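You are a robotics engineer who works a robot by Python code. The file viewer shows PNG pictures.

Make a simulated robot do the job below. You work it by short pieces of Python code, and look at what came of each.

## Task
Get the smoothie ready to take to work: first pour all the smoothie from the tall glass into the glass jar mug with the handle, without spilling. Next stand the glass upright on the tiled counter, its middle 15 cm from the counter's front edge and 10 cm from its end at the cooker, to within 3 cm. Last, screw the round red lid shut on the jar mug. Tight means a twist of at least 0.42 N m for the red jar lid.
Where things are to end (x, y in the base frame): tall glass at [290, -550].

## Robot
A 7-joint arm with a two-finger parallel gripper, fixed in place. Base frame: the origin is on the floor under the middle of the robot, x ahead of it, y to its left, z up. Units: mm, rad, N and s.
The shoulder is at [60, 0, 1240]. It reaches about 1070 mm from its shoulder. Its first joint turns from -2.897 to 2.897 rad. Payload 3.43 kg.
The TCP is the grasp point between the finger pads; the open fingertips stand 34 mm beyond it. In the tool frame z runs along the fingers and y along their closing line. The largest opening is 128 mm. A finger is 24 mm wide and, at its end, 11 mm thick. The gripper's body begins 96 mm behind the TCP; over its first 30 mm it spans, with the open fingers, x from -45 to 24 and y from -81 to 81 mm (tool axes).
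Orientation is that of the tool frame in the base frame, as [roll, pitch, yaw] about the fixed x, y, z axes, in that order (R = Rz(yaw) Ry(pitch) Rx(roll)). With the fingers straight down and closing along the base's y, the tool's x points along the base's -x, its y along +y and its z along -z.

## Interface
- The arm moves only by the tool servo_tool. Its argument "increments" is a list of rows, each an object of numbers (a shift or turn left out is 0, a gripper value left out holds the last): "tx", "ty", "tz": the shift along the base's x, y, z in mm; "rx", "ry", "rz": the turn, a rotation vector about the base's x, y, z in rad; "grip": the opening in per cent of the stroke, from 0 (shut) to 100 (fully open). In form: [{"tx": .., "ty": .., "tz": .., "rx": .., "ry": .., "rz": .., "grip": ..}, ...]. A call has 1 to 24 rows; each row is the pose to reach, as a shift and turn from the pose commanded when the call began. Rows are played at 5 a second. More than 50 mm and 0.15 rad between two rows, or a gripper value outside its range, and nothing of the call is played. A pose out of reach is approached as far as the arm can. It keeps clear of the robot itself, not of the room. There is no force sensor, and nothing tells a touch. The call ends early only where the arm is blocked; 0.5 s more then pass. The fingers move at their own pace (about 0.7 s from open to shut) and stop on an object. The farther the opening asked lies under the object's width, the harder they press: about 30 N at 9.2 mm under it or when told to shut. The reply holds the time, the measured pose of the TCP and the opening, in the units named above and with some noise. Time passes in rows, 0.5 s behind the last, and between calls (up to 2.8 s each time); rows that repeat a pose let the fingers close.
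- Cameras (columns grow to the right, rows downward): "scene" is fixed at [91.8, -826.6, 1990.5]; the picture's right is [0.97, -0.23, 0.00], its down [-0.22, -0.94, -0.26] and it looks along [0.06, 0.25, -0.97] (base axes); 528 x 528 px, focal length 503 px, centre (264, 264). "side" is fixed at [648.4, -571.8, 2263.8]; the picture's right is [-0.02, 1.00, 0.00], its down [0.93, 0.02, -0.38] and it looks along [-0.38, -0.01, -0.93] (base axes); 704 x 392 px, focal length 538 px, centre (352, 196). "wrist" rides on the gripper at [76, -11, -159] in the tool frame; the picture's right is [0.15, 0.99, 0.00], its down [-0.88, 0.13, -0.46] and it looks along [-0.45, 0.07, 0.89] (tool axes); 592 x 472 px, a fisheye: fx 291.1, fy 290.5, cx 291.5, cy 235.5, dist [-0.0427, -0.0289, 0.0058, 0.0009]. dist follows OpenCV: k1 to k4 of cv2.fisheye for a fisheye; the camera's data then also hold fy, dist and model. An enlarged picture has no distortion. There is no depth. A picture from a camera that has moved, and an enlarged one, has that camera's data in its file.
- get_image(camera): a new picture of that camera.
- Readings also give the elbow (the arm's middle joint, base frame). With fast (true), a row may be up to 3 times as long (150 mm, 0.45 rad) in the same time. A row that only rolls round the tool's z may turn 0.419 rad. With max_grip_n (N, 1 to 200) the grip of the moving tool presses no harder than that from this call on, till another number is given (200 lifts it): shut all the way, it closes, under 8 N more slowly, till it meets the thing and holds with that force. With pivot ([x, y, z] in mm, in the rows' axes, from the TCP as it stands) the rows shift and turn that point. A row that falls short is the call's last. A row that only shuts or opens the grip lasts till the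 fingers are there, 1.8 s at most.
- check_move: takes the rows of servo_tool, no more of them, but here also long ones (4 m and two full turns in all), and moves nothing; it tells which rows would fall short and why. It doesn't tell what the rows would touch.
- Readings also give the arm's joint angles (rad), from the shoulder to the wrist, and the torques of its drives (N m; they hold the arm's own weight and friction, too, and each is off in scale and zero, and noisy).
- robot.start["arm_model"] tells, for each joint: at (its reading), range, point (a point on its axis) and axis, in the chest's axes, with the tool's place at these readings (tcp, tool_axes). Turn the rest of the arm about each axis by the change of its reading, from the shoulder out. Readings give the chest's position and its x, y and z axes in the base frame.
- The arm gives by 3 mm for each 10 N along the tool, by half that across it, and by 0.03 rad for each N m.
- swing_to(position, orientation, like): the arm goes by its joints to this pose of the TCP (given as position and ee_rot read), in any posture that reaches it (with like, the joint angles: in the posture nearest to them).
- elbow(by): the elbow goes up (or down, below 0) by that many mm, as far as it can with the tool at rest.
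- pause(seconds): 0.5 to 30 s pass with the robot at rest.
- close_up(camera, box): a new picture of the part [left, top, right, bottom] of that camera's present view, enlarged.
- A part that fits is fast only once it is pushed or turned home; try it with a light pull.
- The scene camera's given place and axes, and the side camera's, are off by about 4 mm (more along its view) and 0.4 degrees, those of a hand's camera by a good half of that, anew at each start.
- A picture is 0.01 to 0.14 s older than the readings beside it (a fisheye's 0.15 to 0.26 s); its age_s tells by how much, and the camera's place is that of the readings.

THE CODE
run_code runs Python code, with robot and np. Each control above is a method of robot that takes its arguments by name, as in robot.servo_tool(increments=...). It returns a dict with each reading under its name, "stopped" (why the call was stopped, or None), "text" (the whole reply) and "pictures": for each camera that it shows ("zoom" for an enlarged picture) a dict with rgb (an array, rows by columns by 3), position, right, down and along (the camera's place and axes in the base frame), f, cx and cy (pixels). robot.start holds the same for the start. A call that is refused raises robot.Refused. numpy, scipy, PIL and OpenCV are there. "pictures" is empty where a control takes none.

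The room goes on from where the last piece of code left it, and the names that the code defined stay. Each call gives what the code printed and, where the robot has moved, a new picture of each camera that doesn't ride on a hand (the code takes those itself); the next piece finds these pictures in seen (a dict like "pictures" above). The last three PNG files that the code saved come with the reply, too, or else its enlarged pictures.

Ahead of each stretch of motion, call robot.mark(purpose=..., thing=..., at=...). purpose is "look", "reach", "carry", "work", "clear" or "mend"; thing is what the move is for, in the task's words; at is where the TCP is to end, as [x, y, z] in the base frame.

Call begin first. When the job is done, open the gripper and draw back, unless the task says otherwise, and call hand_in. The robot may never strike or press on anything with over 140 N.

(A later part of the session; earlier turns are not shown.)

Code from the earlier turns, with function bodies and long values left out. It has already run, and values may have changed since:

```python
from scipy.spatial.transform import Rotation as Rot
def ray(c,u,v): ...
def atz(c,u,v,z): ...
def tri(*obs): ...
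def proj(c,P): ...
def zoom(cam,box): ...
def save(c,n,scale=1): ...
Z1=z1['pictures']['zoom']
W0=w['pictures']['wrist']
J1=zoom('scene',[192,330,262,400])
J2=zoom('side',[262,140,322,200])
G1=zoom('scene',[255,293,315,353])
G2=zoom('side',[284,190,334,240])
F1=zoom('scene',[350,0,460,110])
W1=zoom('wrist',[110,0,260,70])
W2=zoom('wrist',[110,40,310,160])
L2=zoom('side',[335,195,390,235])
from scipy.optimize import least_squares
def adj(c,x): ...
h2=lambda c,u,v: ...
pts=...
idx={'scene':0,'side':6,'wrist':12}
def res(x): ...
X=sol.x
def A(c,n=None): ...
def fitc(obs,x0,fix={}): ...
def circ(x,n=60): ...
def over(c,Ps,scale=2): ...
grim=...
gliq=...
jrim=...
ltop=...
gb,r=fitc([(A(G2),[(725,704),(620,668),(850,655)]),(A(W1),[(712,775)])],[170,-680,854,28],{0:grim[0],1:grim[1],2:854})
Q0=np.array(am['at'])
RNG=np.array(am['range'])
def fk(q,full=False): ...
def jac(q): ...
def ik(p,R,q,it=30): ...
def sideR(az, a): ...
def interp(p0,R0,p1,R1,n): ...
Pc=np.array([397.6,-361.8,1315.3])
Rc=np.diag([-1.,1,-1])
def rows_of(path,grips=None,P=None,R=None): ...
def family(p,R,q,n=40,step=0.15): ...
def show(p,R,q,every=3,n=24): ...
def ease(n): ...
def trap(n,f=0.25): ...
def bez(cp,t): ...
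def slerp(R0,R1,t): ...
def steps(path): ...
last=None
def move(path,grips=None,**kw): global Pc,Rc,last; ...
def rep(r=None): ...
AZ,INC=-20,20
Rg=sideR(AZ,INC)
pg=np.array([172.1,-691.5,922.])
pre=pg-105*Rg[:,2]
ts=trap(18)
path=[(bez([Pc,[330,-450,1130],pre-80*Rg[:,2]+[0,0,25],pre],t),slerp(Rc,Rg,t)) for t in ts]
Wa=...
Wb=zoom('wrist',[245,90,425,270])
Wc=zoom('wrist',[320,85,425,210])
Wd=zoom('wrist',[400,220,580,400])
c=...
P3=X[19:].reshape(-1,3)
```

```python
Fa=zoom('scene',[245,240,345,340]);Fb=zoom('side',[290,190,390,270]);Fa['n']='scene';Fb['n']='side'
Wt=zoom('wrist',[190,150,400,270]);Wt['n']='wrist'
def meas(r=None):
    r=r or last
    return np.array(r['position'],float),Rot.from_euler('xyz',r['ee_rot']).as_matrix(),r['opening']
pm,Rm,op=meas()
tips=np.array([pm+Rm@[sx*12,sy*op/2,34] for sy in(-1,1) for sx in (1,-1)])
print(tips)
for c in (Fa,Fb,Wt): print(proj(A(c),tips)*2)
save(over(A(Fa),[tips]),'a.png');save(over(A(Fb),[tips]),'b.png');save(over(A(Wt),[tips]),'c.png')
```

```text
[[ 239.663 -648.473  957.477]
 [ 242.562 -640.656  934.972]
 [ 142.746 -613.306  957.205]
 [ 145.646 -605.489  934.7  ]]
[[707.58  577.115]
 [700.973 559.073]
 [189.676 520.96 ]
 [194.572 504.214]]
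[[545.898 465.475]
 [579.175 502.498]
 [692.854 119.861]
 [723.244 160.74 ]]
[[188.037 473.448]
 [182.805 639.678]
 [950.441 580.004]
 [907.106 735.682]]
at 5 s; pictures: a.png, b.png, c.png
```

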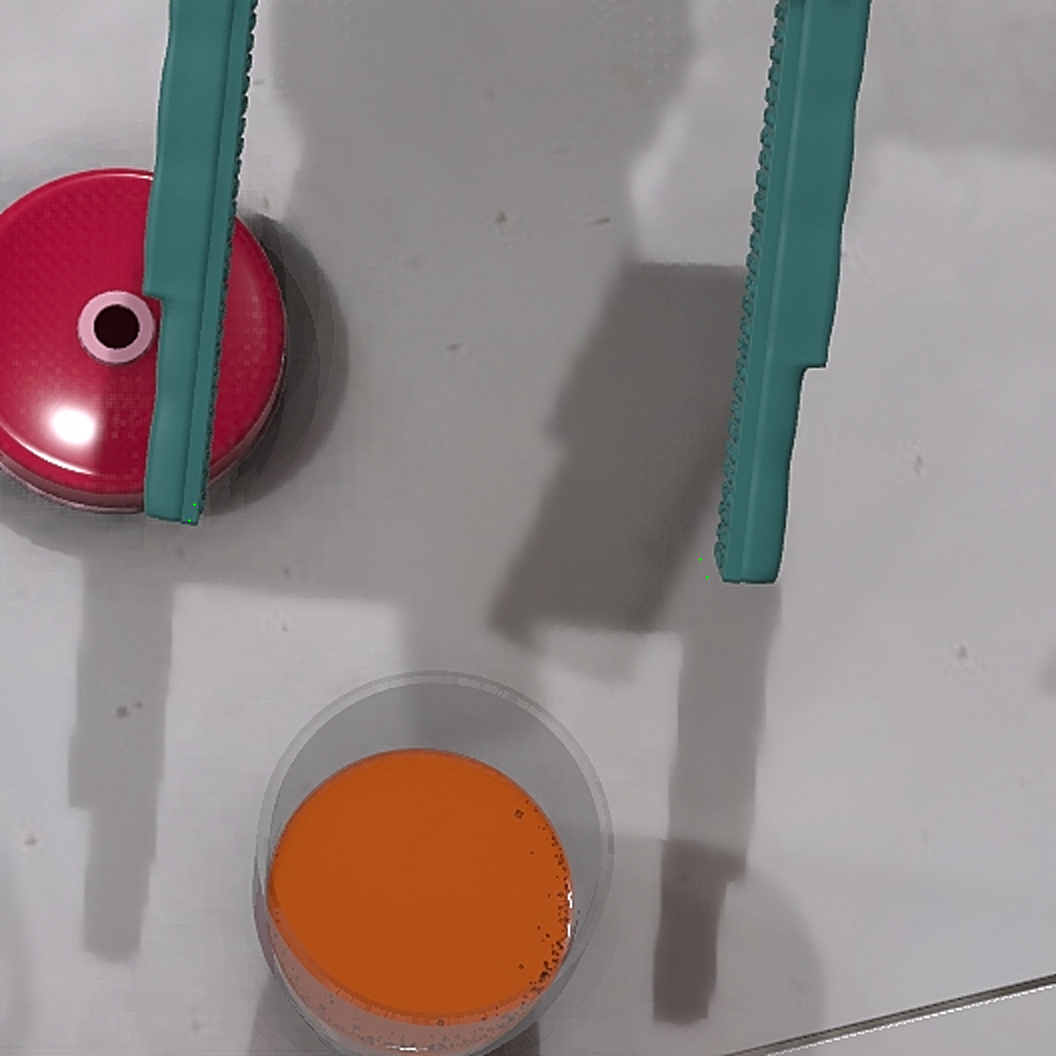

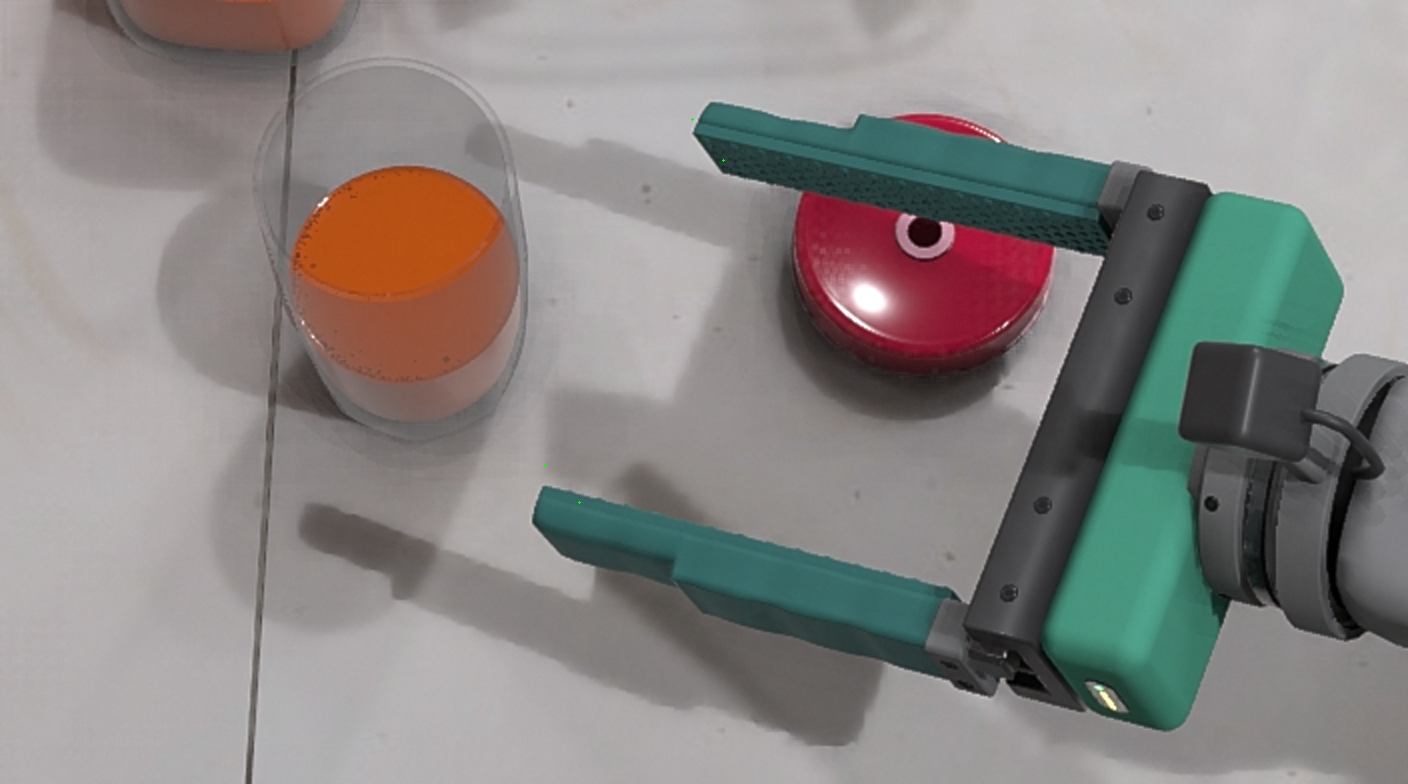

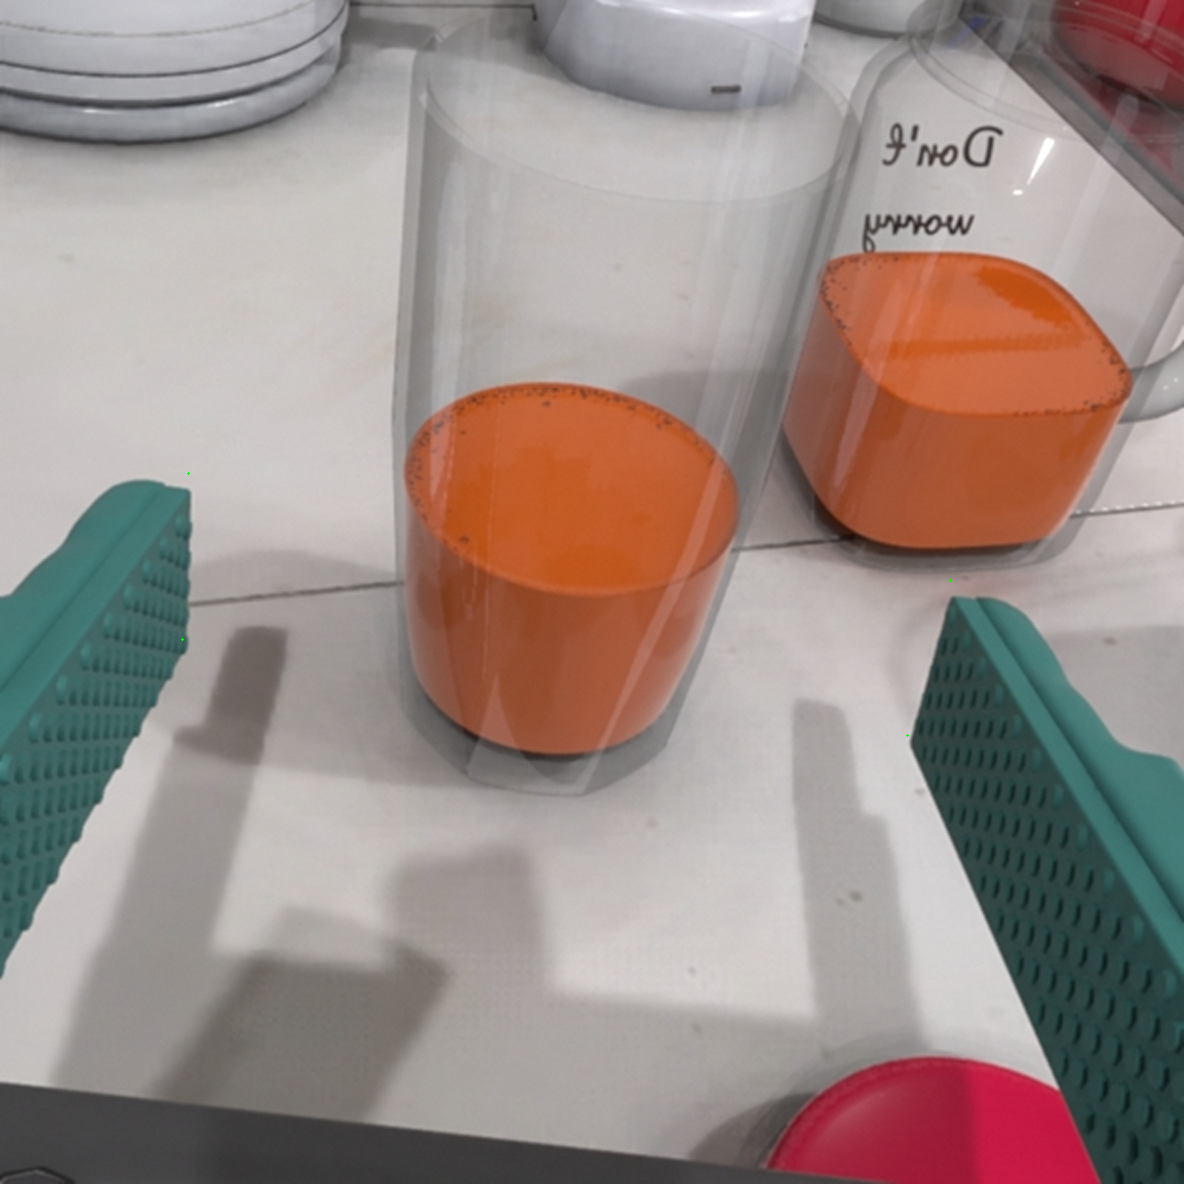

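```python
for c in (Wa,Wb,Wc,Wd,Wt): c['pose']=1
for c in (W0,W1,W2): c['pose']=0
pts[6][1].extend([h2(Wb,587,1143),h2(Wt,856,897),h2(Fa,122,712),h2(Fb,646,188)])
pts[7][1].extend([h2(Wb,854,874),h2(Wt,1109,640)])
pts[8][1].append(h2(Wd,865,456));pts[9][1].append(h2(Wd,676,267))
pts.append(('free',[h2(G1,688,424),h2(G2,777,575),h2(Wb,175,767),h2(Wt,464,539)]))
pts.append(('free',[h2(G1,558,771),h2(G2,565,424),h2(Wb,261,624),h2(Wt,546,404)]))
poses=[(np.array([397.6,-361.8,1315.3]),np.diag([-1.,1,-1]),127.8),(pm,Rm,op)]
tipobs=[(0,(1,1),h2(F1,106,322),3),(0,(-1,1),h2(F1,236,295),3),
(1,(1,-1),h2(Fa,723,582),1),(1,(1,-1),h2(Fb,544,487),1),(1,(1,-1),h2(Wt,190,490),2),
(1,(1,1),h2(Fa,198,524),1),(1,(1,1),h2(Fb,693,132),1),(1,(1,1),h2(Wt,952,597),2),
(1,(-1,1),h2(Fb,723,173),1),(1,(-1,1),h2(Wt,911,745),2)]
def padj(c,e,p0):
    d=dict(c);Rr=Rot.from_rotvec(e[3:]).as_matrix()
    d['position']=p0+Rr@(np.array(c['position'])-p0)+e[:3]
    for k in('right','down','along'): d[k]=Rr@np.array(c[k])
    return d
def bundle(x0=None):
    npo=len(poses);o=22+6*npo
    def cam(c,x):
        i=idx[c['n']];d=adj(c,x[i:i+6])
        if c['n']=='wrist': k=c['pose'];d=padj(d,x[22+6*k:28+6*k],poses[k][0])
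        return d
    def res(x):
        r=[]
        for n,i in idx.items():
            k=0.55 if n=='wrist' else 1
            r+=list(x[i:i+3]/(np.array([3,3,6])*k))+list(x[i+3:i+6]/(0.005*k))
        h=x[18];r+=list(x[19:22]/np.array([1,.5,1]))
        for k in range(npo): r+=list(x[22+6*k:25+6*k]/0.7)+list(x[25+6*k:28+6*k]/0.002)
        for j,(kind,obs) in enumerate(pts):
            P=x[o+3*j:o+3+3*j]
            if kind!='free': r.append((P[2]-h)/0.3)
            if kind=='corner': r+=[(P[0]-390)/5,(P[1]+400)/5]
            if kind=='front': r+=[(P[1]-x[o+1])/1]
            for c,u,v in obs: r+=list((proj(cam(c,x),P)[0]-[u,v])/1.0)
        for k,(sx,sy),(c,u,v),sg in tipobs:
            p,R,op=poses[k];e=x[22+6*k:28+6*k]
            P=p+e[:3]+Rot.from_rotvec(e[3:]).as_matrix()@R@[sx*(12+x[19]),sy*(op/2+x[20]),34+x[21]]
            r+=list((proj(cam(c,x),P)[0]-[u,v])/sg)
        return np.array(r)
    x0=np.r_[np.zeros(18),855,np.zeros(3+6*npo),np.concatenate([tri(*ob)[0] for k,ob in pts])]
    so=least_squares(res,x0);x=so.x;cov=np.linalg.inv(so.jac.T@so.jac)
    print(x[:18].reshape(3,6),'h',x[18],np.sqrt(cov[18,18]),'tip',x[19:22]);print(x[22:o].reshape(-1,6));print(x[o:].reshape(-1,3));print(np.abs(so.fun).max(),so.cost,len(so.fun))
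    return x
X=bundle()
def A(c,n=None):
    n=n or c['n'];i=idx[n];d=adj(c,X[i:i+6])
    if n=='wrist' and 'pose' in c: k=c['pose'];d=padj(d,X[22+6*k:28+6*k],poses[k][0])
    return d
gobs=lambda:[(A(G1),[(545,183),(847,480),(560,778),(760,268),(335,272),(385,722)]),(A(G2),[(680,91),(470,290),(680,484),(830,150),(540,437)]),(A(W1),[(385,451),(311,545),(455,740),(530,645)]),(A(Wb),[(120,275),(420,412),(590,335),(230,200)])]
grim,r=fitc(gobs(),[170,-680,980,32]);print('glass rim',grim,r)
jobs=lambda:[(A(J1),[(650,237),(397,490),(902,490),(650,752)]),(A(J2),[(655,191),(489,335),(650,483),(812,340)]),(A(W1),[(180,160)]),(A(Wc),[(874,335),(700,217),(520,186),(418,220),(800,268)])]
jrim,r=fitc(jobs(),[50,-750,980,32]);print('jar rim',jrim,r)
lobs=lambda:[(A(L2),[(705,129),(446,370),(964,370),(705,612)]),(A(W1),[(948,601),(875,695),(975,834),(1051,735)]),(A(Z1),[(502,105),(398,204),(607,204),(502,306)]),(A(Wt),[(940,1057),(800,1122)])]
ltop,r=fitc(lobs(),[141,-550,870,35]);print('lid top',ltop,r)
save(over(A(Wb),[circ(grim),circ(jrim)]),'a.png')
```

```text
[[ 0.469  1.329  1.566 -0.003 -0.     0.004]
 [ 0.294  1.262  2.05  -0.002  0.003  0.001]
 [-0.683 -1.72  -2.439  0.    -0.002  0.001]] h 859.9232455145325 1.1311097733758486 tip [-0.268  0.788  0.108]
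[[-0.2    0.253 -0.074  0.001  0.    -0.001]
 [ 0.27  -0.186  0.166  0.    -0.001  0.001]]
[[ 383.203 -400.782  859.896]
 [ 335.627 -441.709  859.942]
 [ 361.96  -489.807  859.947]
 [ 287.368 -448.229  859.87 ]
 [ 298.719 -567.181  859.948]
 [ 249.059 -547.505  859.937]
 [ 121.294 -629.126  859.929]
 [  27.395 -686.824  859.94 ]
 [-108.826 -400.601  859.872]
 [-109.157 -479.941  859.951]
 [ 139.184 -550.116  878.009]
 [ 193.05  -678.786  917.858]
 [ 167.194 -715.864  917.913]]
1.6595226815792898 13.59449205036453 164
glass rim [ 169.527 -691.076  991.483   33.504] [ 0.2  0.1  0.6  0.4  0.2  0.1  0.2  0.   0.3 -0.1  0.  -0.1 -0.3  0.4  0.2 -0.4 -1.3  0.3 -1. ]
jar rim [  51.49  -748.138  989.006   32.475] [ 0.3  0.1  0.5  0.4  0.  -0.2 -0.6 -0.3  0.7  0.4  1.1  0.1 -1.1 -1.6]
lid top [ 139.165 -549.743  875.57    36.157] [ 0.   0.4 -0.2 -0.4 -0.1  0.2  0.3  0.8 -0.4 -0.3  0.3 -0.2  0.4 -0.8]
at 5 s; pictures: a.png
```

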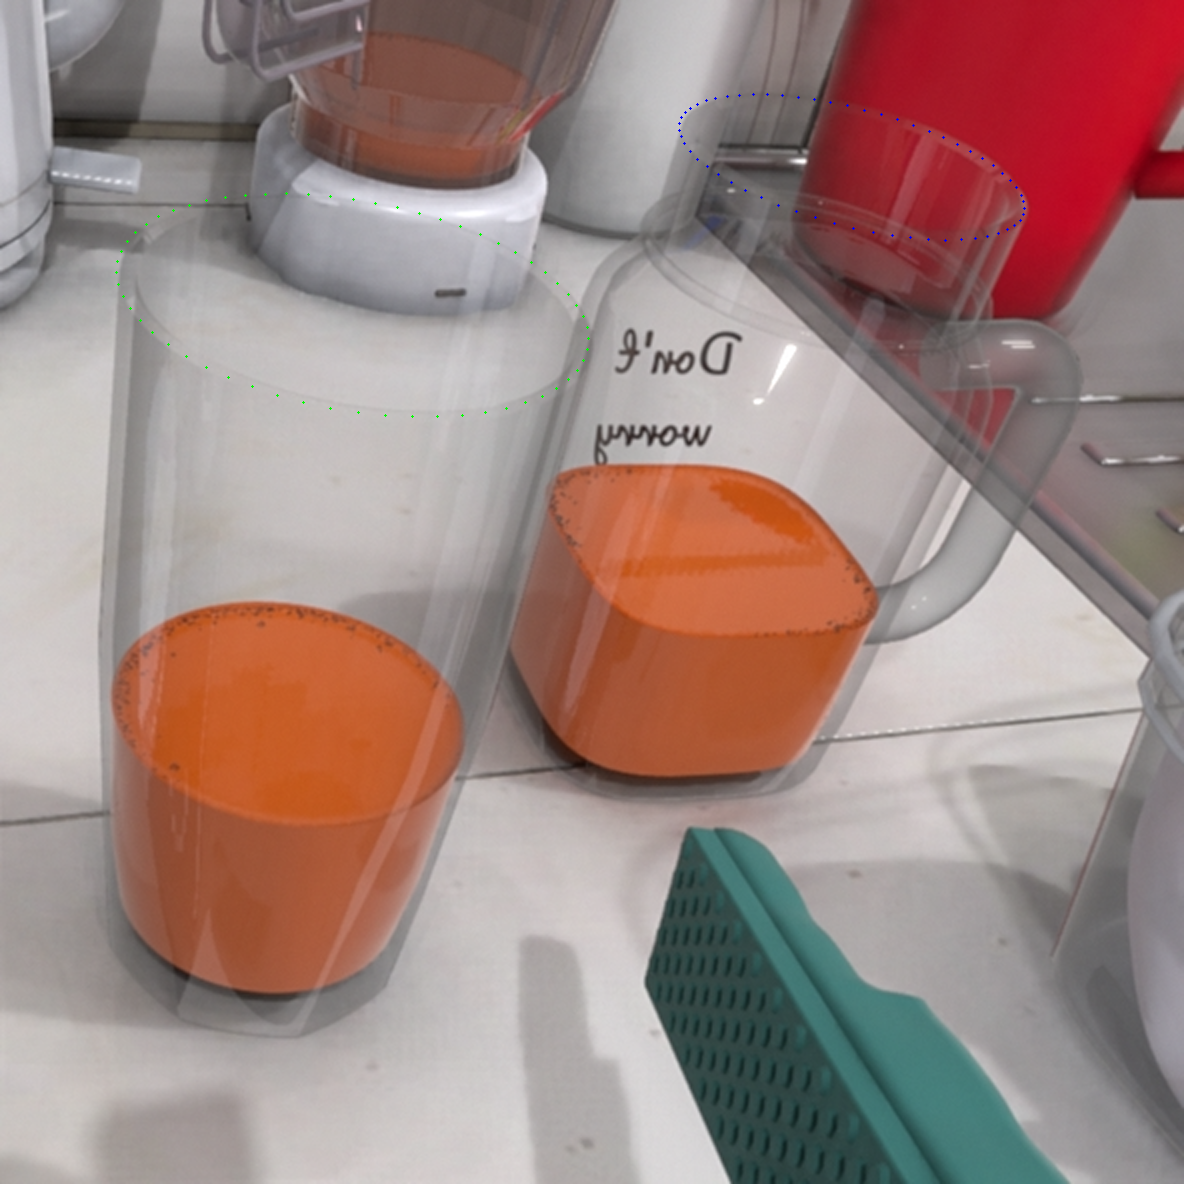

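```python
pg=np.array([169.5,-691.0,927.])
robot.mark(purpose='reach',thing='tall glass',at=pg.tolist())
P0=Pc.copy()
path=[(P0+(pg-P0)*t,Rg) for t in ease(7)]
move(path,[80,80,80,78,75,71,67]);rep()
e=np.array(last['position'])-Pc
if np.linalg.norm(e)<4:
    move([(pg,Rg)],[0]);rep()
Wa2=robot.get_image(camera='wrist')['pictures']['wrist'];save(Wa2,'a.png',2)
```

```text
time: 7.3
position: [169.6, -689.8, 927.6]
ee_rot: [-3.139, -1.225, -1.917]
opening: 85.5
joint angles: [0.342, 0.494, 1.108, 1.873, -0.836, -0.869, -2.824]
joint torques: [-2.27, 26.45, -7.73, 7.37, -0.32, 0.91, -0.19]
elbow: [257.6, -112.1, 865.9]
joints allow a turn about the tool's z of: [6.283, -0.349]
chest position: [60.2, 0.5, 1239.5]
chest axes: [[1.0, -0.0001, 0.0001], [0.0001, 1.0, 0.0001], [-0.0001, -0.0001, 1.0]]
err pos [0.1 1.2 0.6] rot [-0.003  0.     0.005]
time: 8.3
position: [169.8, -689.9, 927.5]
ee_rot: [3.137, -1.226, -1.911]
opening: 64.0
joint angles: [0.342, 0.494, 1.108, 1.873, -0.838, -0.867, -2.824]
joint torques: [-1.61, 26.92, -7.21, 7.35, -0.47, 0.68, -0.21]
elbow: [257.6, -112.1, 865.9]
joints allow a turn about the tool's z of: [6.283, -0.349]
chest position: [60.2, 0.5, 1239.5]
chest axes: [[1.0, -0.0001, 0.0001], [0.0001, 1.0, 0.0001], [-0.0001, -0.0001, 1.0]]
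err pos [0.3 1.1 0.5] rot [-0.003  0.003  0.005]
at 8 s; pictures: scene, side, a.png
```

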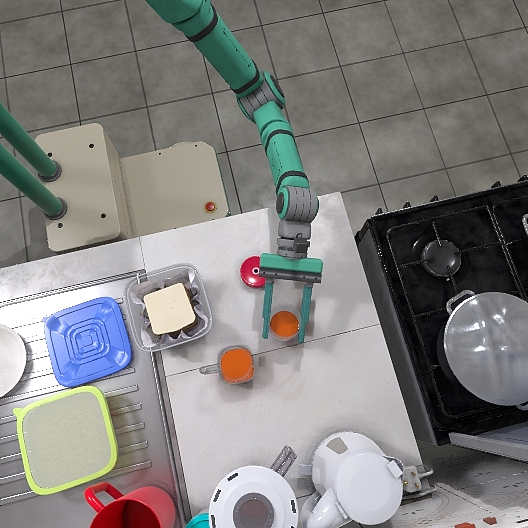

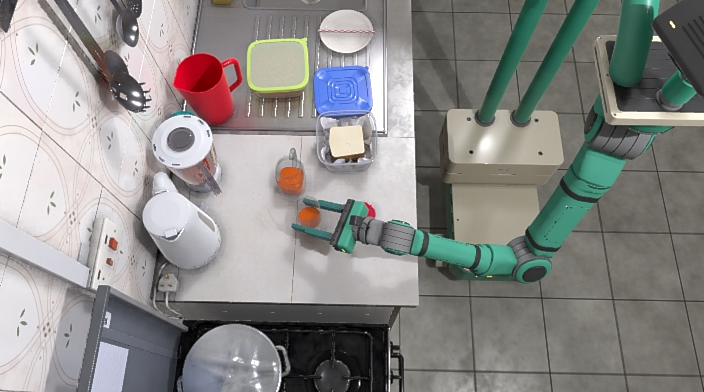

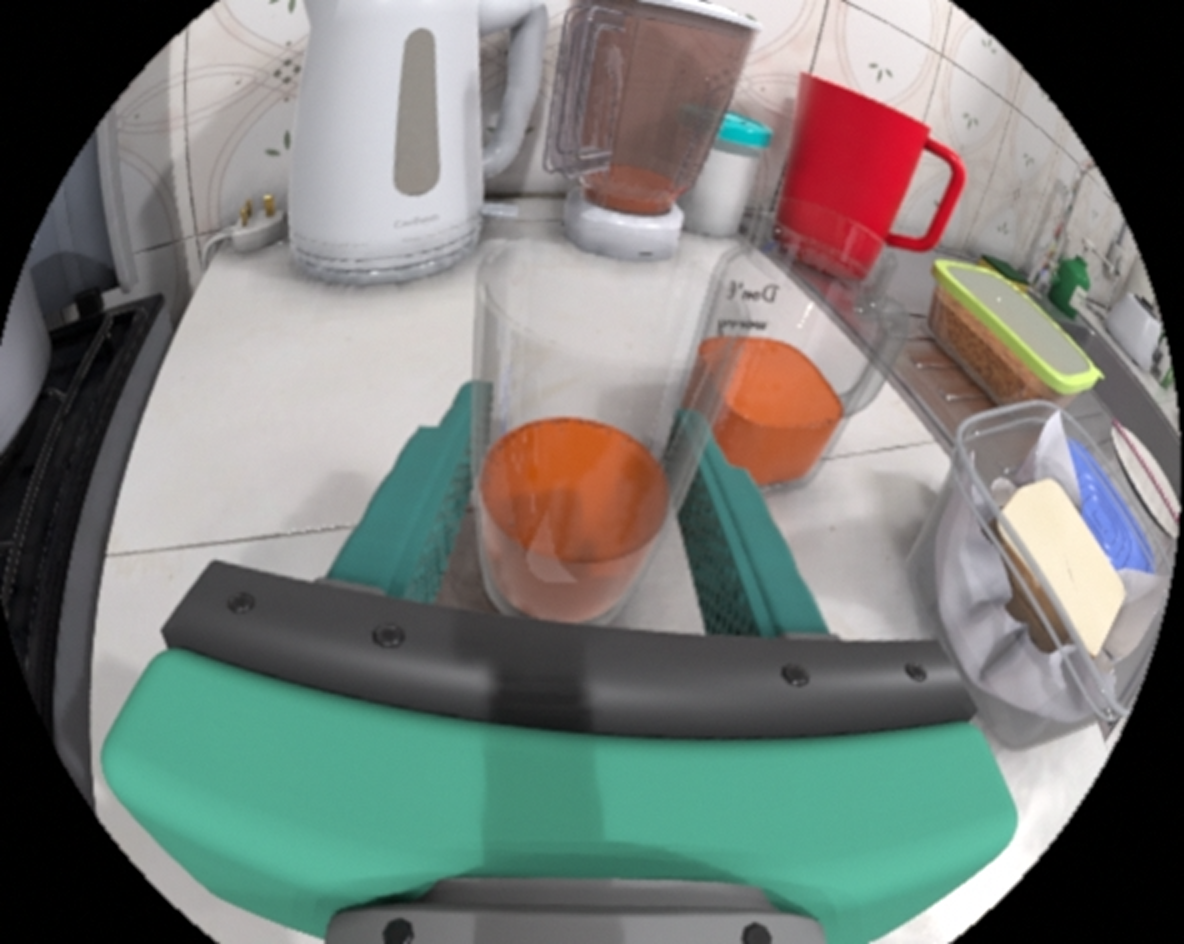

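```python
Hg0=zoom('wrist',[215,95,405,325]);Hg0['n']='wrist'
pgm,Rgm,_=meas()
J=np.array([51.5,-748.1,989.]);UP=np.array([0,0,1.])
hv=np.array([np.sin(np.radians(AZ)),-np.cos(np.radians(AZ)),0]);dv=np.cross(hv,UP)
rim0=np.array([169.6,-691.0,991.5]);lip_rel=rim0+33.5*dv-pgm   # lip from the TCP, glass upright
# capacity against tilt
zz=np.arange(10.5,131.5,1.);rr=np.interp(zz,[10,20,58,131],[26,28.5,31,31.2]);xx=np.arange(-31,31.1,.5)
Zg,Xg=np.meshgrid(zz,xx,indexing='ij');Wg=2*np.sqrt(np.clip(rr[:,None]**2-Xg**2,0,None))
V0=(Wg*(Zg<58)).sum()*.5/1000
cap=lambda f:(Wg*(((Zg-131.5)*np.cos(f)-(Xg-31.2)*np.sin(f))<0)).sum()*.5/1000
print('V',V0,[(a,round(cap(np.radians(a)))) for a in range(55,96,5)])
from scipy.interpolate import PchipInterpolator as PI
eF=PI([55,65,75,90,122],[-17,-13.5,-13,-12,-9]);hF=PI([55,65,75,90,122],[24,18,14,9.5,7])
def Rphi(f): return Rot.from_rotvec(hv*np.radians(f)).as_matrix()
def pourpose(f,off=np.zeros(3)):
    L=J+float(eF(f))*dv+float(hF(f))*UP+off
    return L-Rphi(f)@lip_rel,Rphi(f)@Rg
def box(x,y,z,n=6):
    return np.stack(np.meshgrid(np.linspace(*x,n),np.linspace(*y,n),np.linspace(*z,3*n)),-1).reshape(-1,3)
handpts=np.vstack([box((-12,12),(32,49),(-96,0)),box((-12,12),(-49,-32),(-96,0)),box((-12,12),(32,44),(0,34)),box((-12,12),(-44,-32),(0,34)),box((-45,24),(-81,81),(-150,-96)),box((55,105),(-35,15),(-195,-140))])
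glasspts=np.vstack([circ([rim0[0],rim0[1],860+z,np.interp(z,[0,55,131.5],[29,33.3,33.6])],48) for z in np.linspace(0,131.5,45)])
glass_t=(glasspts-pgm)@Rg
def djar(P):
    r=np.hypot(P[:,0]-J[0],P[:,1]-J[1])
    d1=np.hypot(np.clip(r-33,0,None),np.clip(P[:,2]-989,0,None));d2=np.hypot(np.clip(r-46,0,None),np.clip(P[:,2]-962,0,None))
    return np.minimum(d1,d2).min()
def clear(p,R):
    H=p+handpts@R.T;G=p+glass_t@R.T
    return round(djar(G),1),round(djar(H),1),round(G[:,2].min()-860,1),round(H[:,2].min()-860,1)
for f in (55,60,65,70,80,90,105,122): print(f,pourpose(f)[0],clear(*pourpose(f)))
p55,R55=pourpose(55)
ts=ease(20)
carry=[(bez([pg,pg+[0,0,55],p55-45*dv+[0,0,10],p55],t),Rphi(55*np.clip((t-.12)/.88,0,1)**1.3)@Rg) for t in ts]
print(steps(carry),[clear(*c)[:3] for c in carry[::2]])
print(robot.check_move(increments=rows_of(carry[::2]+[pourpose(f) for f in (55,70,85,100,122)]+[(np.array([287,-550,960.]),Rg),(np.array([287,-550,927.]),Rg)]))['text'])
save(Hg0,'a.png',2)
```

```text
V 129.06812579628777 [(55, 217), (60, 190), (65, 154), (70, 114), (75, 75), (80, 40), (85, 13), (90, 0), (95, 0)]
55 [ 135.07  -777.344 1003.578] (np.float64(10.5), np.float64(9.5), np.float64(81.3), np.float64(71.8))
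60 [ 133.457 -776.757 1006.574] (np.float64(8.9), np.float64(10.0), np.float64(87.9), np.float64(71.7))
65 [ 132.298 -776.335 1010.143] (np.float64(8.2), np.float64(11.6), np.float64(95.5), np.float64(72.7))
70 [ 131.511 -776.049 1014.246] (np.float64(8.1), np.float64(14.1), np.float64(104.1), np.float64(74.9))
80 [ 128.473 -774.943 1022.904] (np.float64(8.6), np.float64(19.5), np.float64(122.8), np.float64(81.5))
90 [ 123.294 -773.058 1031.812] (np.float64(9.4), np.float64(25.0), np.float64(138.4), np.float64(90.8))
105 [ 111.955 -768.931 1045.543] (np.float64(7.7), np.float64(28.2), np.float64(136.7), np.float64(88.2))
122 [  94.748 -762.668 1058.165] (np.float64(6.9), np.float64(30.6), np.float64(135.9), np.float64(90.3))
(np.float64(12.6), 0.087) [(np.float64(51.0), np.float64(28.8), np.float64(0.7)), (np.float64(50.6), np.float64(28.4), np.float64(9.3)), (np.float64(48.5), np.float64(26.0), np.float64(23.1)), (np.float64(44.8), np.float64(21.8), np.float64(37.3)), (np.float64(42.4), np.float64(21.8), np.float64(50.6)), (np.float64(42.8), np.float64(26.7), np.float64(61.8)), (np.float64(39.0), np.float64(27.7), np.float64(70.3)), (np.float64(30.0), np.float64(22.9), np.float64(76.1)), (np.float64(19.3), np.float64(15.9), np.float64(79.6)), (np.float64(11.7), np.float64(10.3), np.float64(81.1))]
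every row is in reach
at 8 s; pictures: scene, side, a.png
```

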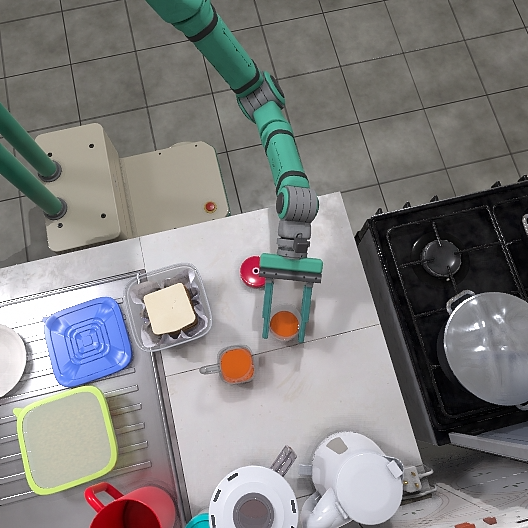

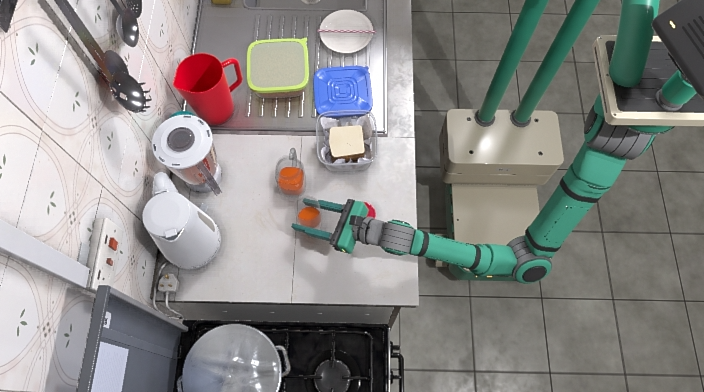

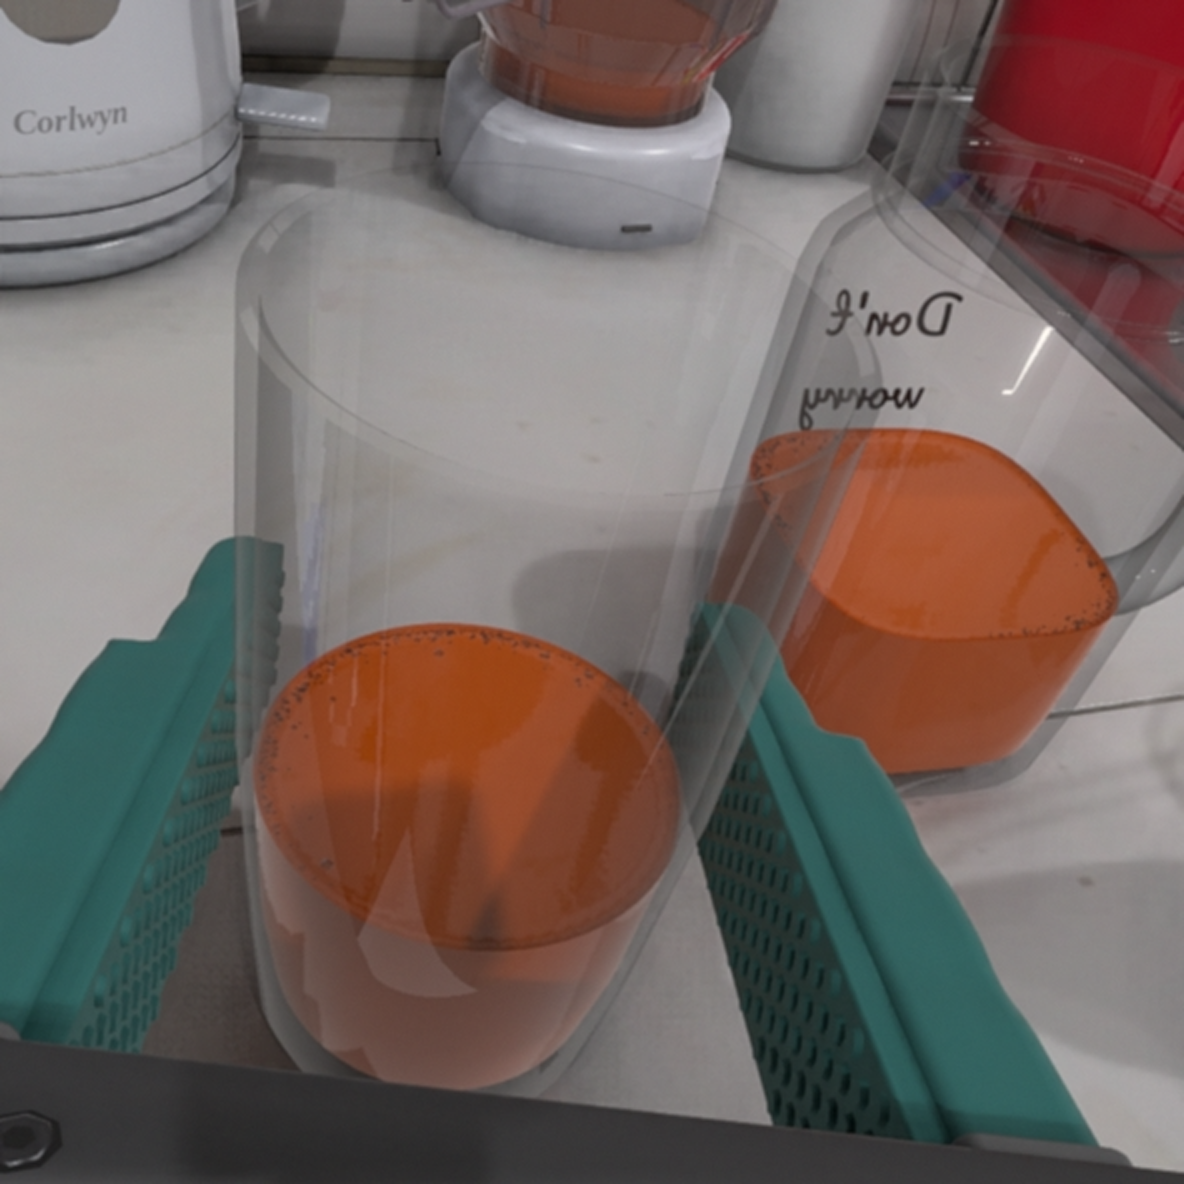

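```python
robot.mark(purpose='carry',thing='tall glass',at=p55.round(1).tolist())
move(carry);rep()
def look_pour():
    pm,Rm,_=meas()
    rim=pm+((circ([rim0[0],rim0[1],991.5,33.5],40)-pgm)@Rgm)@Rm.T
    a=zoom('wrist',[215,95,475,355]);b=zoom('scene',[200,320,310,430]);c=zoom('side',[255,135,335,235])
    for cc,n,f in((a,'wrist','a.png'),(b,'scene','b.png'),(c,'side','c.png')):
        save(over(A(cc,n),[rim,circ([J[0],J[1],989,32.5],40)]),f)
    return a,b,c
PV=look_pour()
```

```text
time: 12.8
position: [134.3, -777.6, 1003.5]
ee_rot: [-1.807, -0.572, -3.075]
opening: 64.0
joint angles: [0.648, 0.621, 1.052, 1.815, -0.178, -0.75, -2.543]
joint torques: [-1.92, 34.8, -10.7, 8.64, 0.68, 1.3, -0.28]
elbow: [254.7, -191.0, 897.4]
joints allow a turn about the tool's z of: [6.283, -1.047]
chest position: [60.2, 0.4, 1239.5]
chest axes: [[1.0, -0.0001, 0.0001], [0.0001, 1.0, 0.0002], [-0.0001, -0.0002, 1.0]]
err pos [-0.77  -0.256 -0.078] rot [ 0.001  0.003 -0.003]
at 13 s; pictures: scene, side, a.png, b.png, c.png
```

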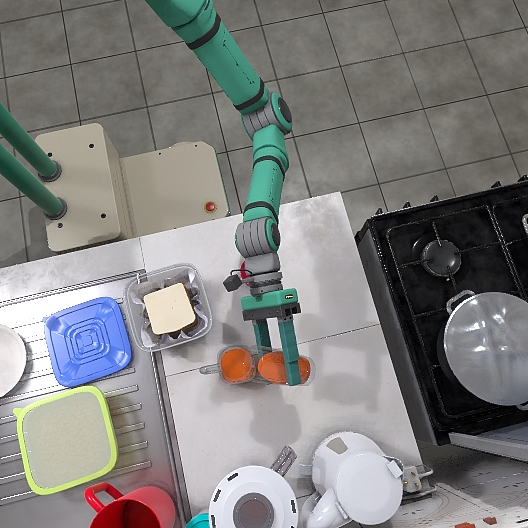

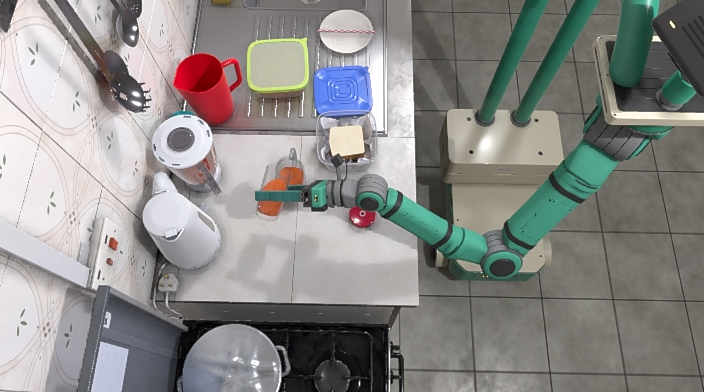

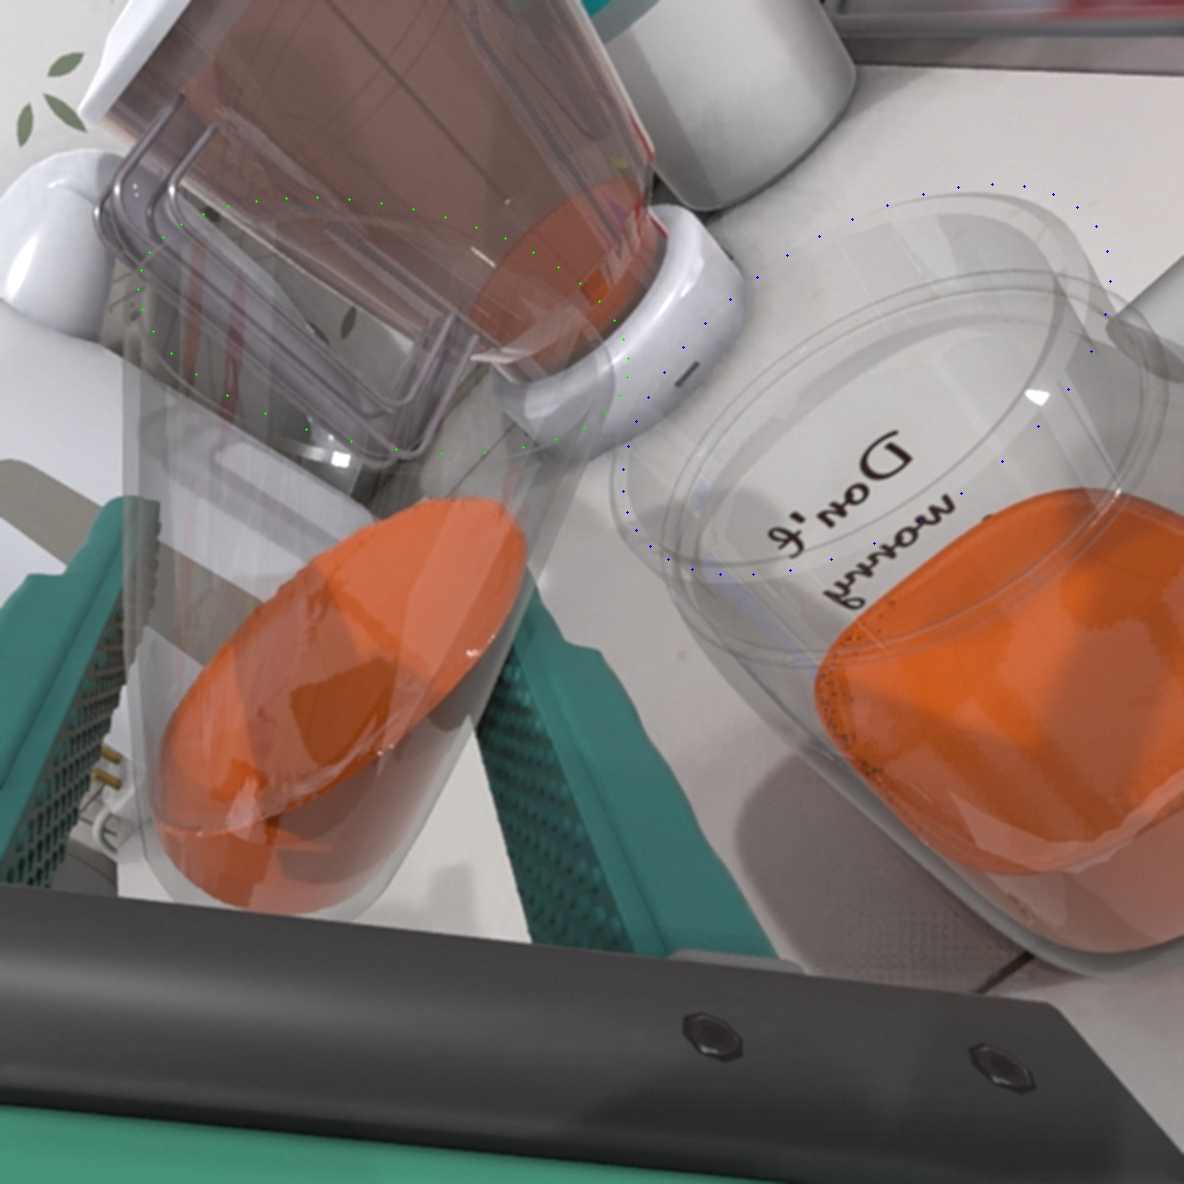

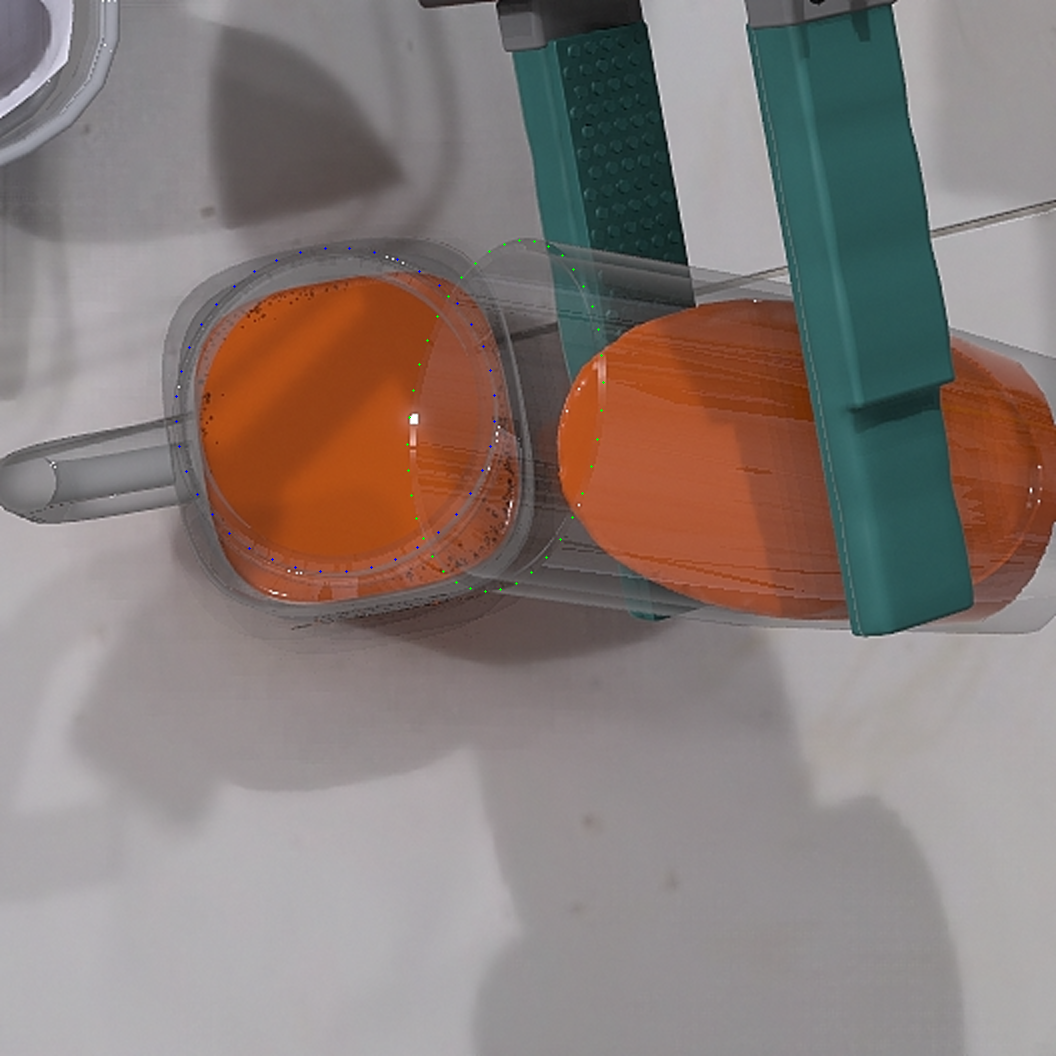

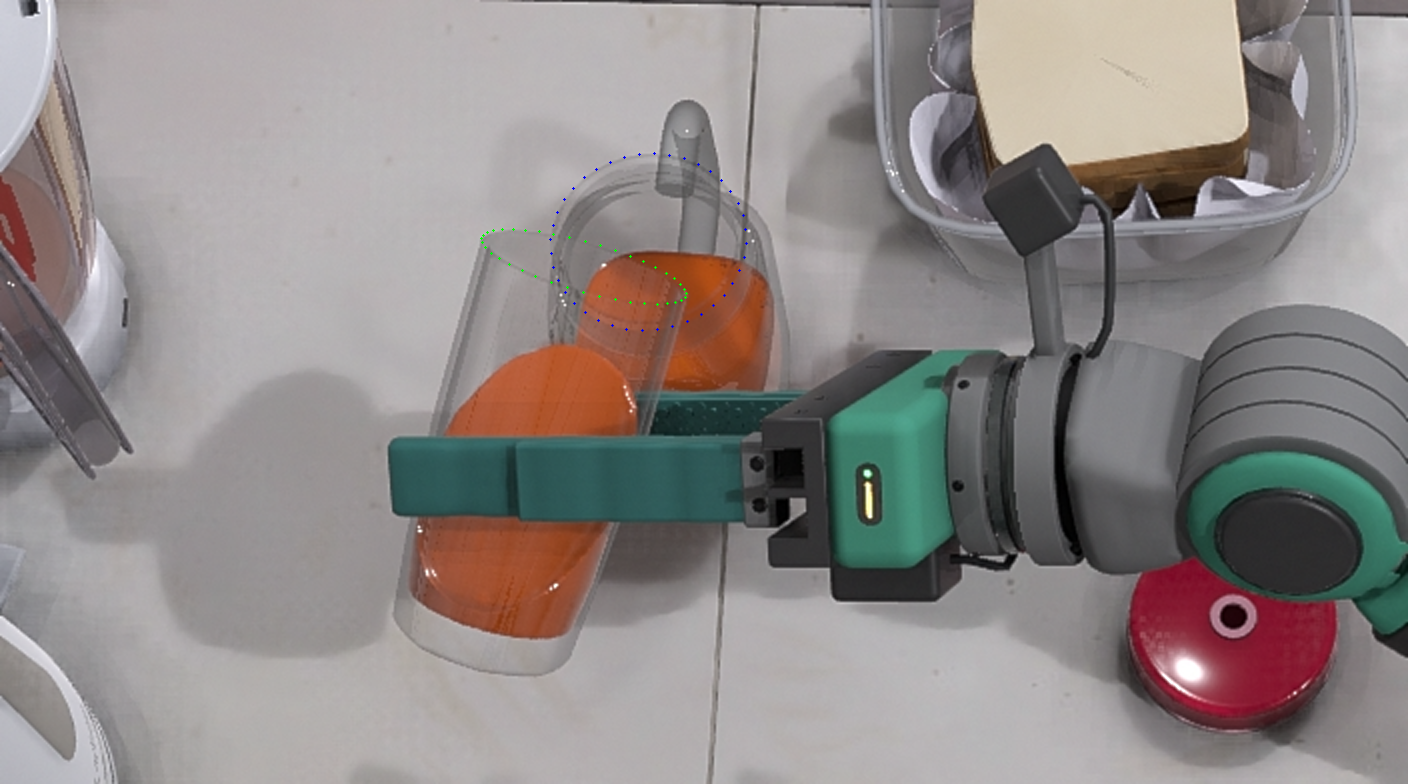

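```python
f1=np.r_[56.5,59,62,64.5,66.3,67.7,np.linspace(68.8,86,18)]
f2=86+36*np.r_[trap(14,0.35)]
robot.mark(purpose='work',thing='smoothie from the tall glass into the jar mug',at=pourpose(122)[0].round(1).tolist())
move([pourpose(f) for f in f1])
mid=robot.get_image(camera='wrist')['pictures']['wrist']
print(last['time'],last['stopped'],np.array(last['position'])-Pc,last['joint angles'])
if not last['stopped']:
    move([pourpose(f) for f in f2]);rep()
    r=robot.pause(seconds=2.0)
save(mid,'a.png',2)
a=zoom('wrist',[195,85,475,365]);b=zoom('scene',[185,310,305,430]);save(a,'b.png',2);save(b,'c.png',2)
```

```text
18.5 None [-0.108 -0.9    0.328] [0.616, 0.627, 1.162, 1.833, 0.152, -0.639, -2.334]
time: 21.7
position: [94.4, -762.4, 1058.2]
ee_rot: [-1.363, 0.52, -3.084]
opening: 64.0
joint angles: [0.588, 0.632, 1.265, 1.833, 0.536, -0.483, -2.103]
joint torques: [-2.49, 31.12, -10.78, 8.14, 1.15, 0.57, -0.17]
elbow: [260.9, -181.5, 895.8]
joints allow a turn about the tool's z of: [6.283, -4.538]
chest position: [60.2, 0.4, 1239.5]
chest axes: [[1.0, -0.0001, 0.0001], [0.0001, 1.0, 0.0001], [-0.0001, -0.0001, 1.0]]
err pos [-0.348  0.268  0.035] rot [0.002 0.001 0.003]
at 24 s; pictures: scene, side, a.png, b.png, c.png
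```

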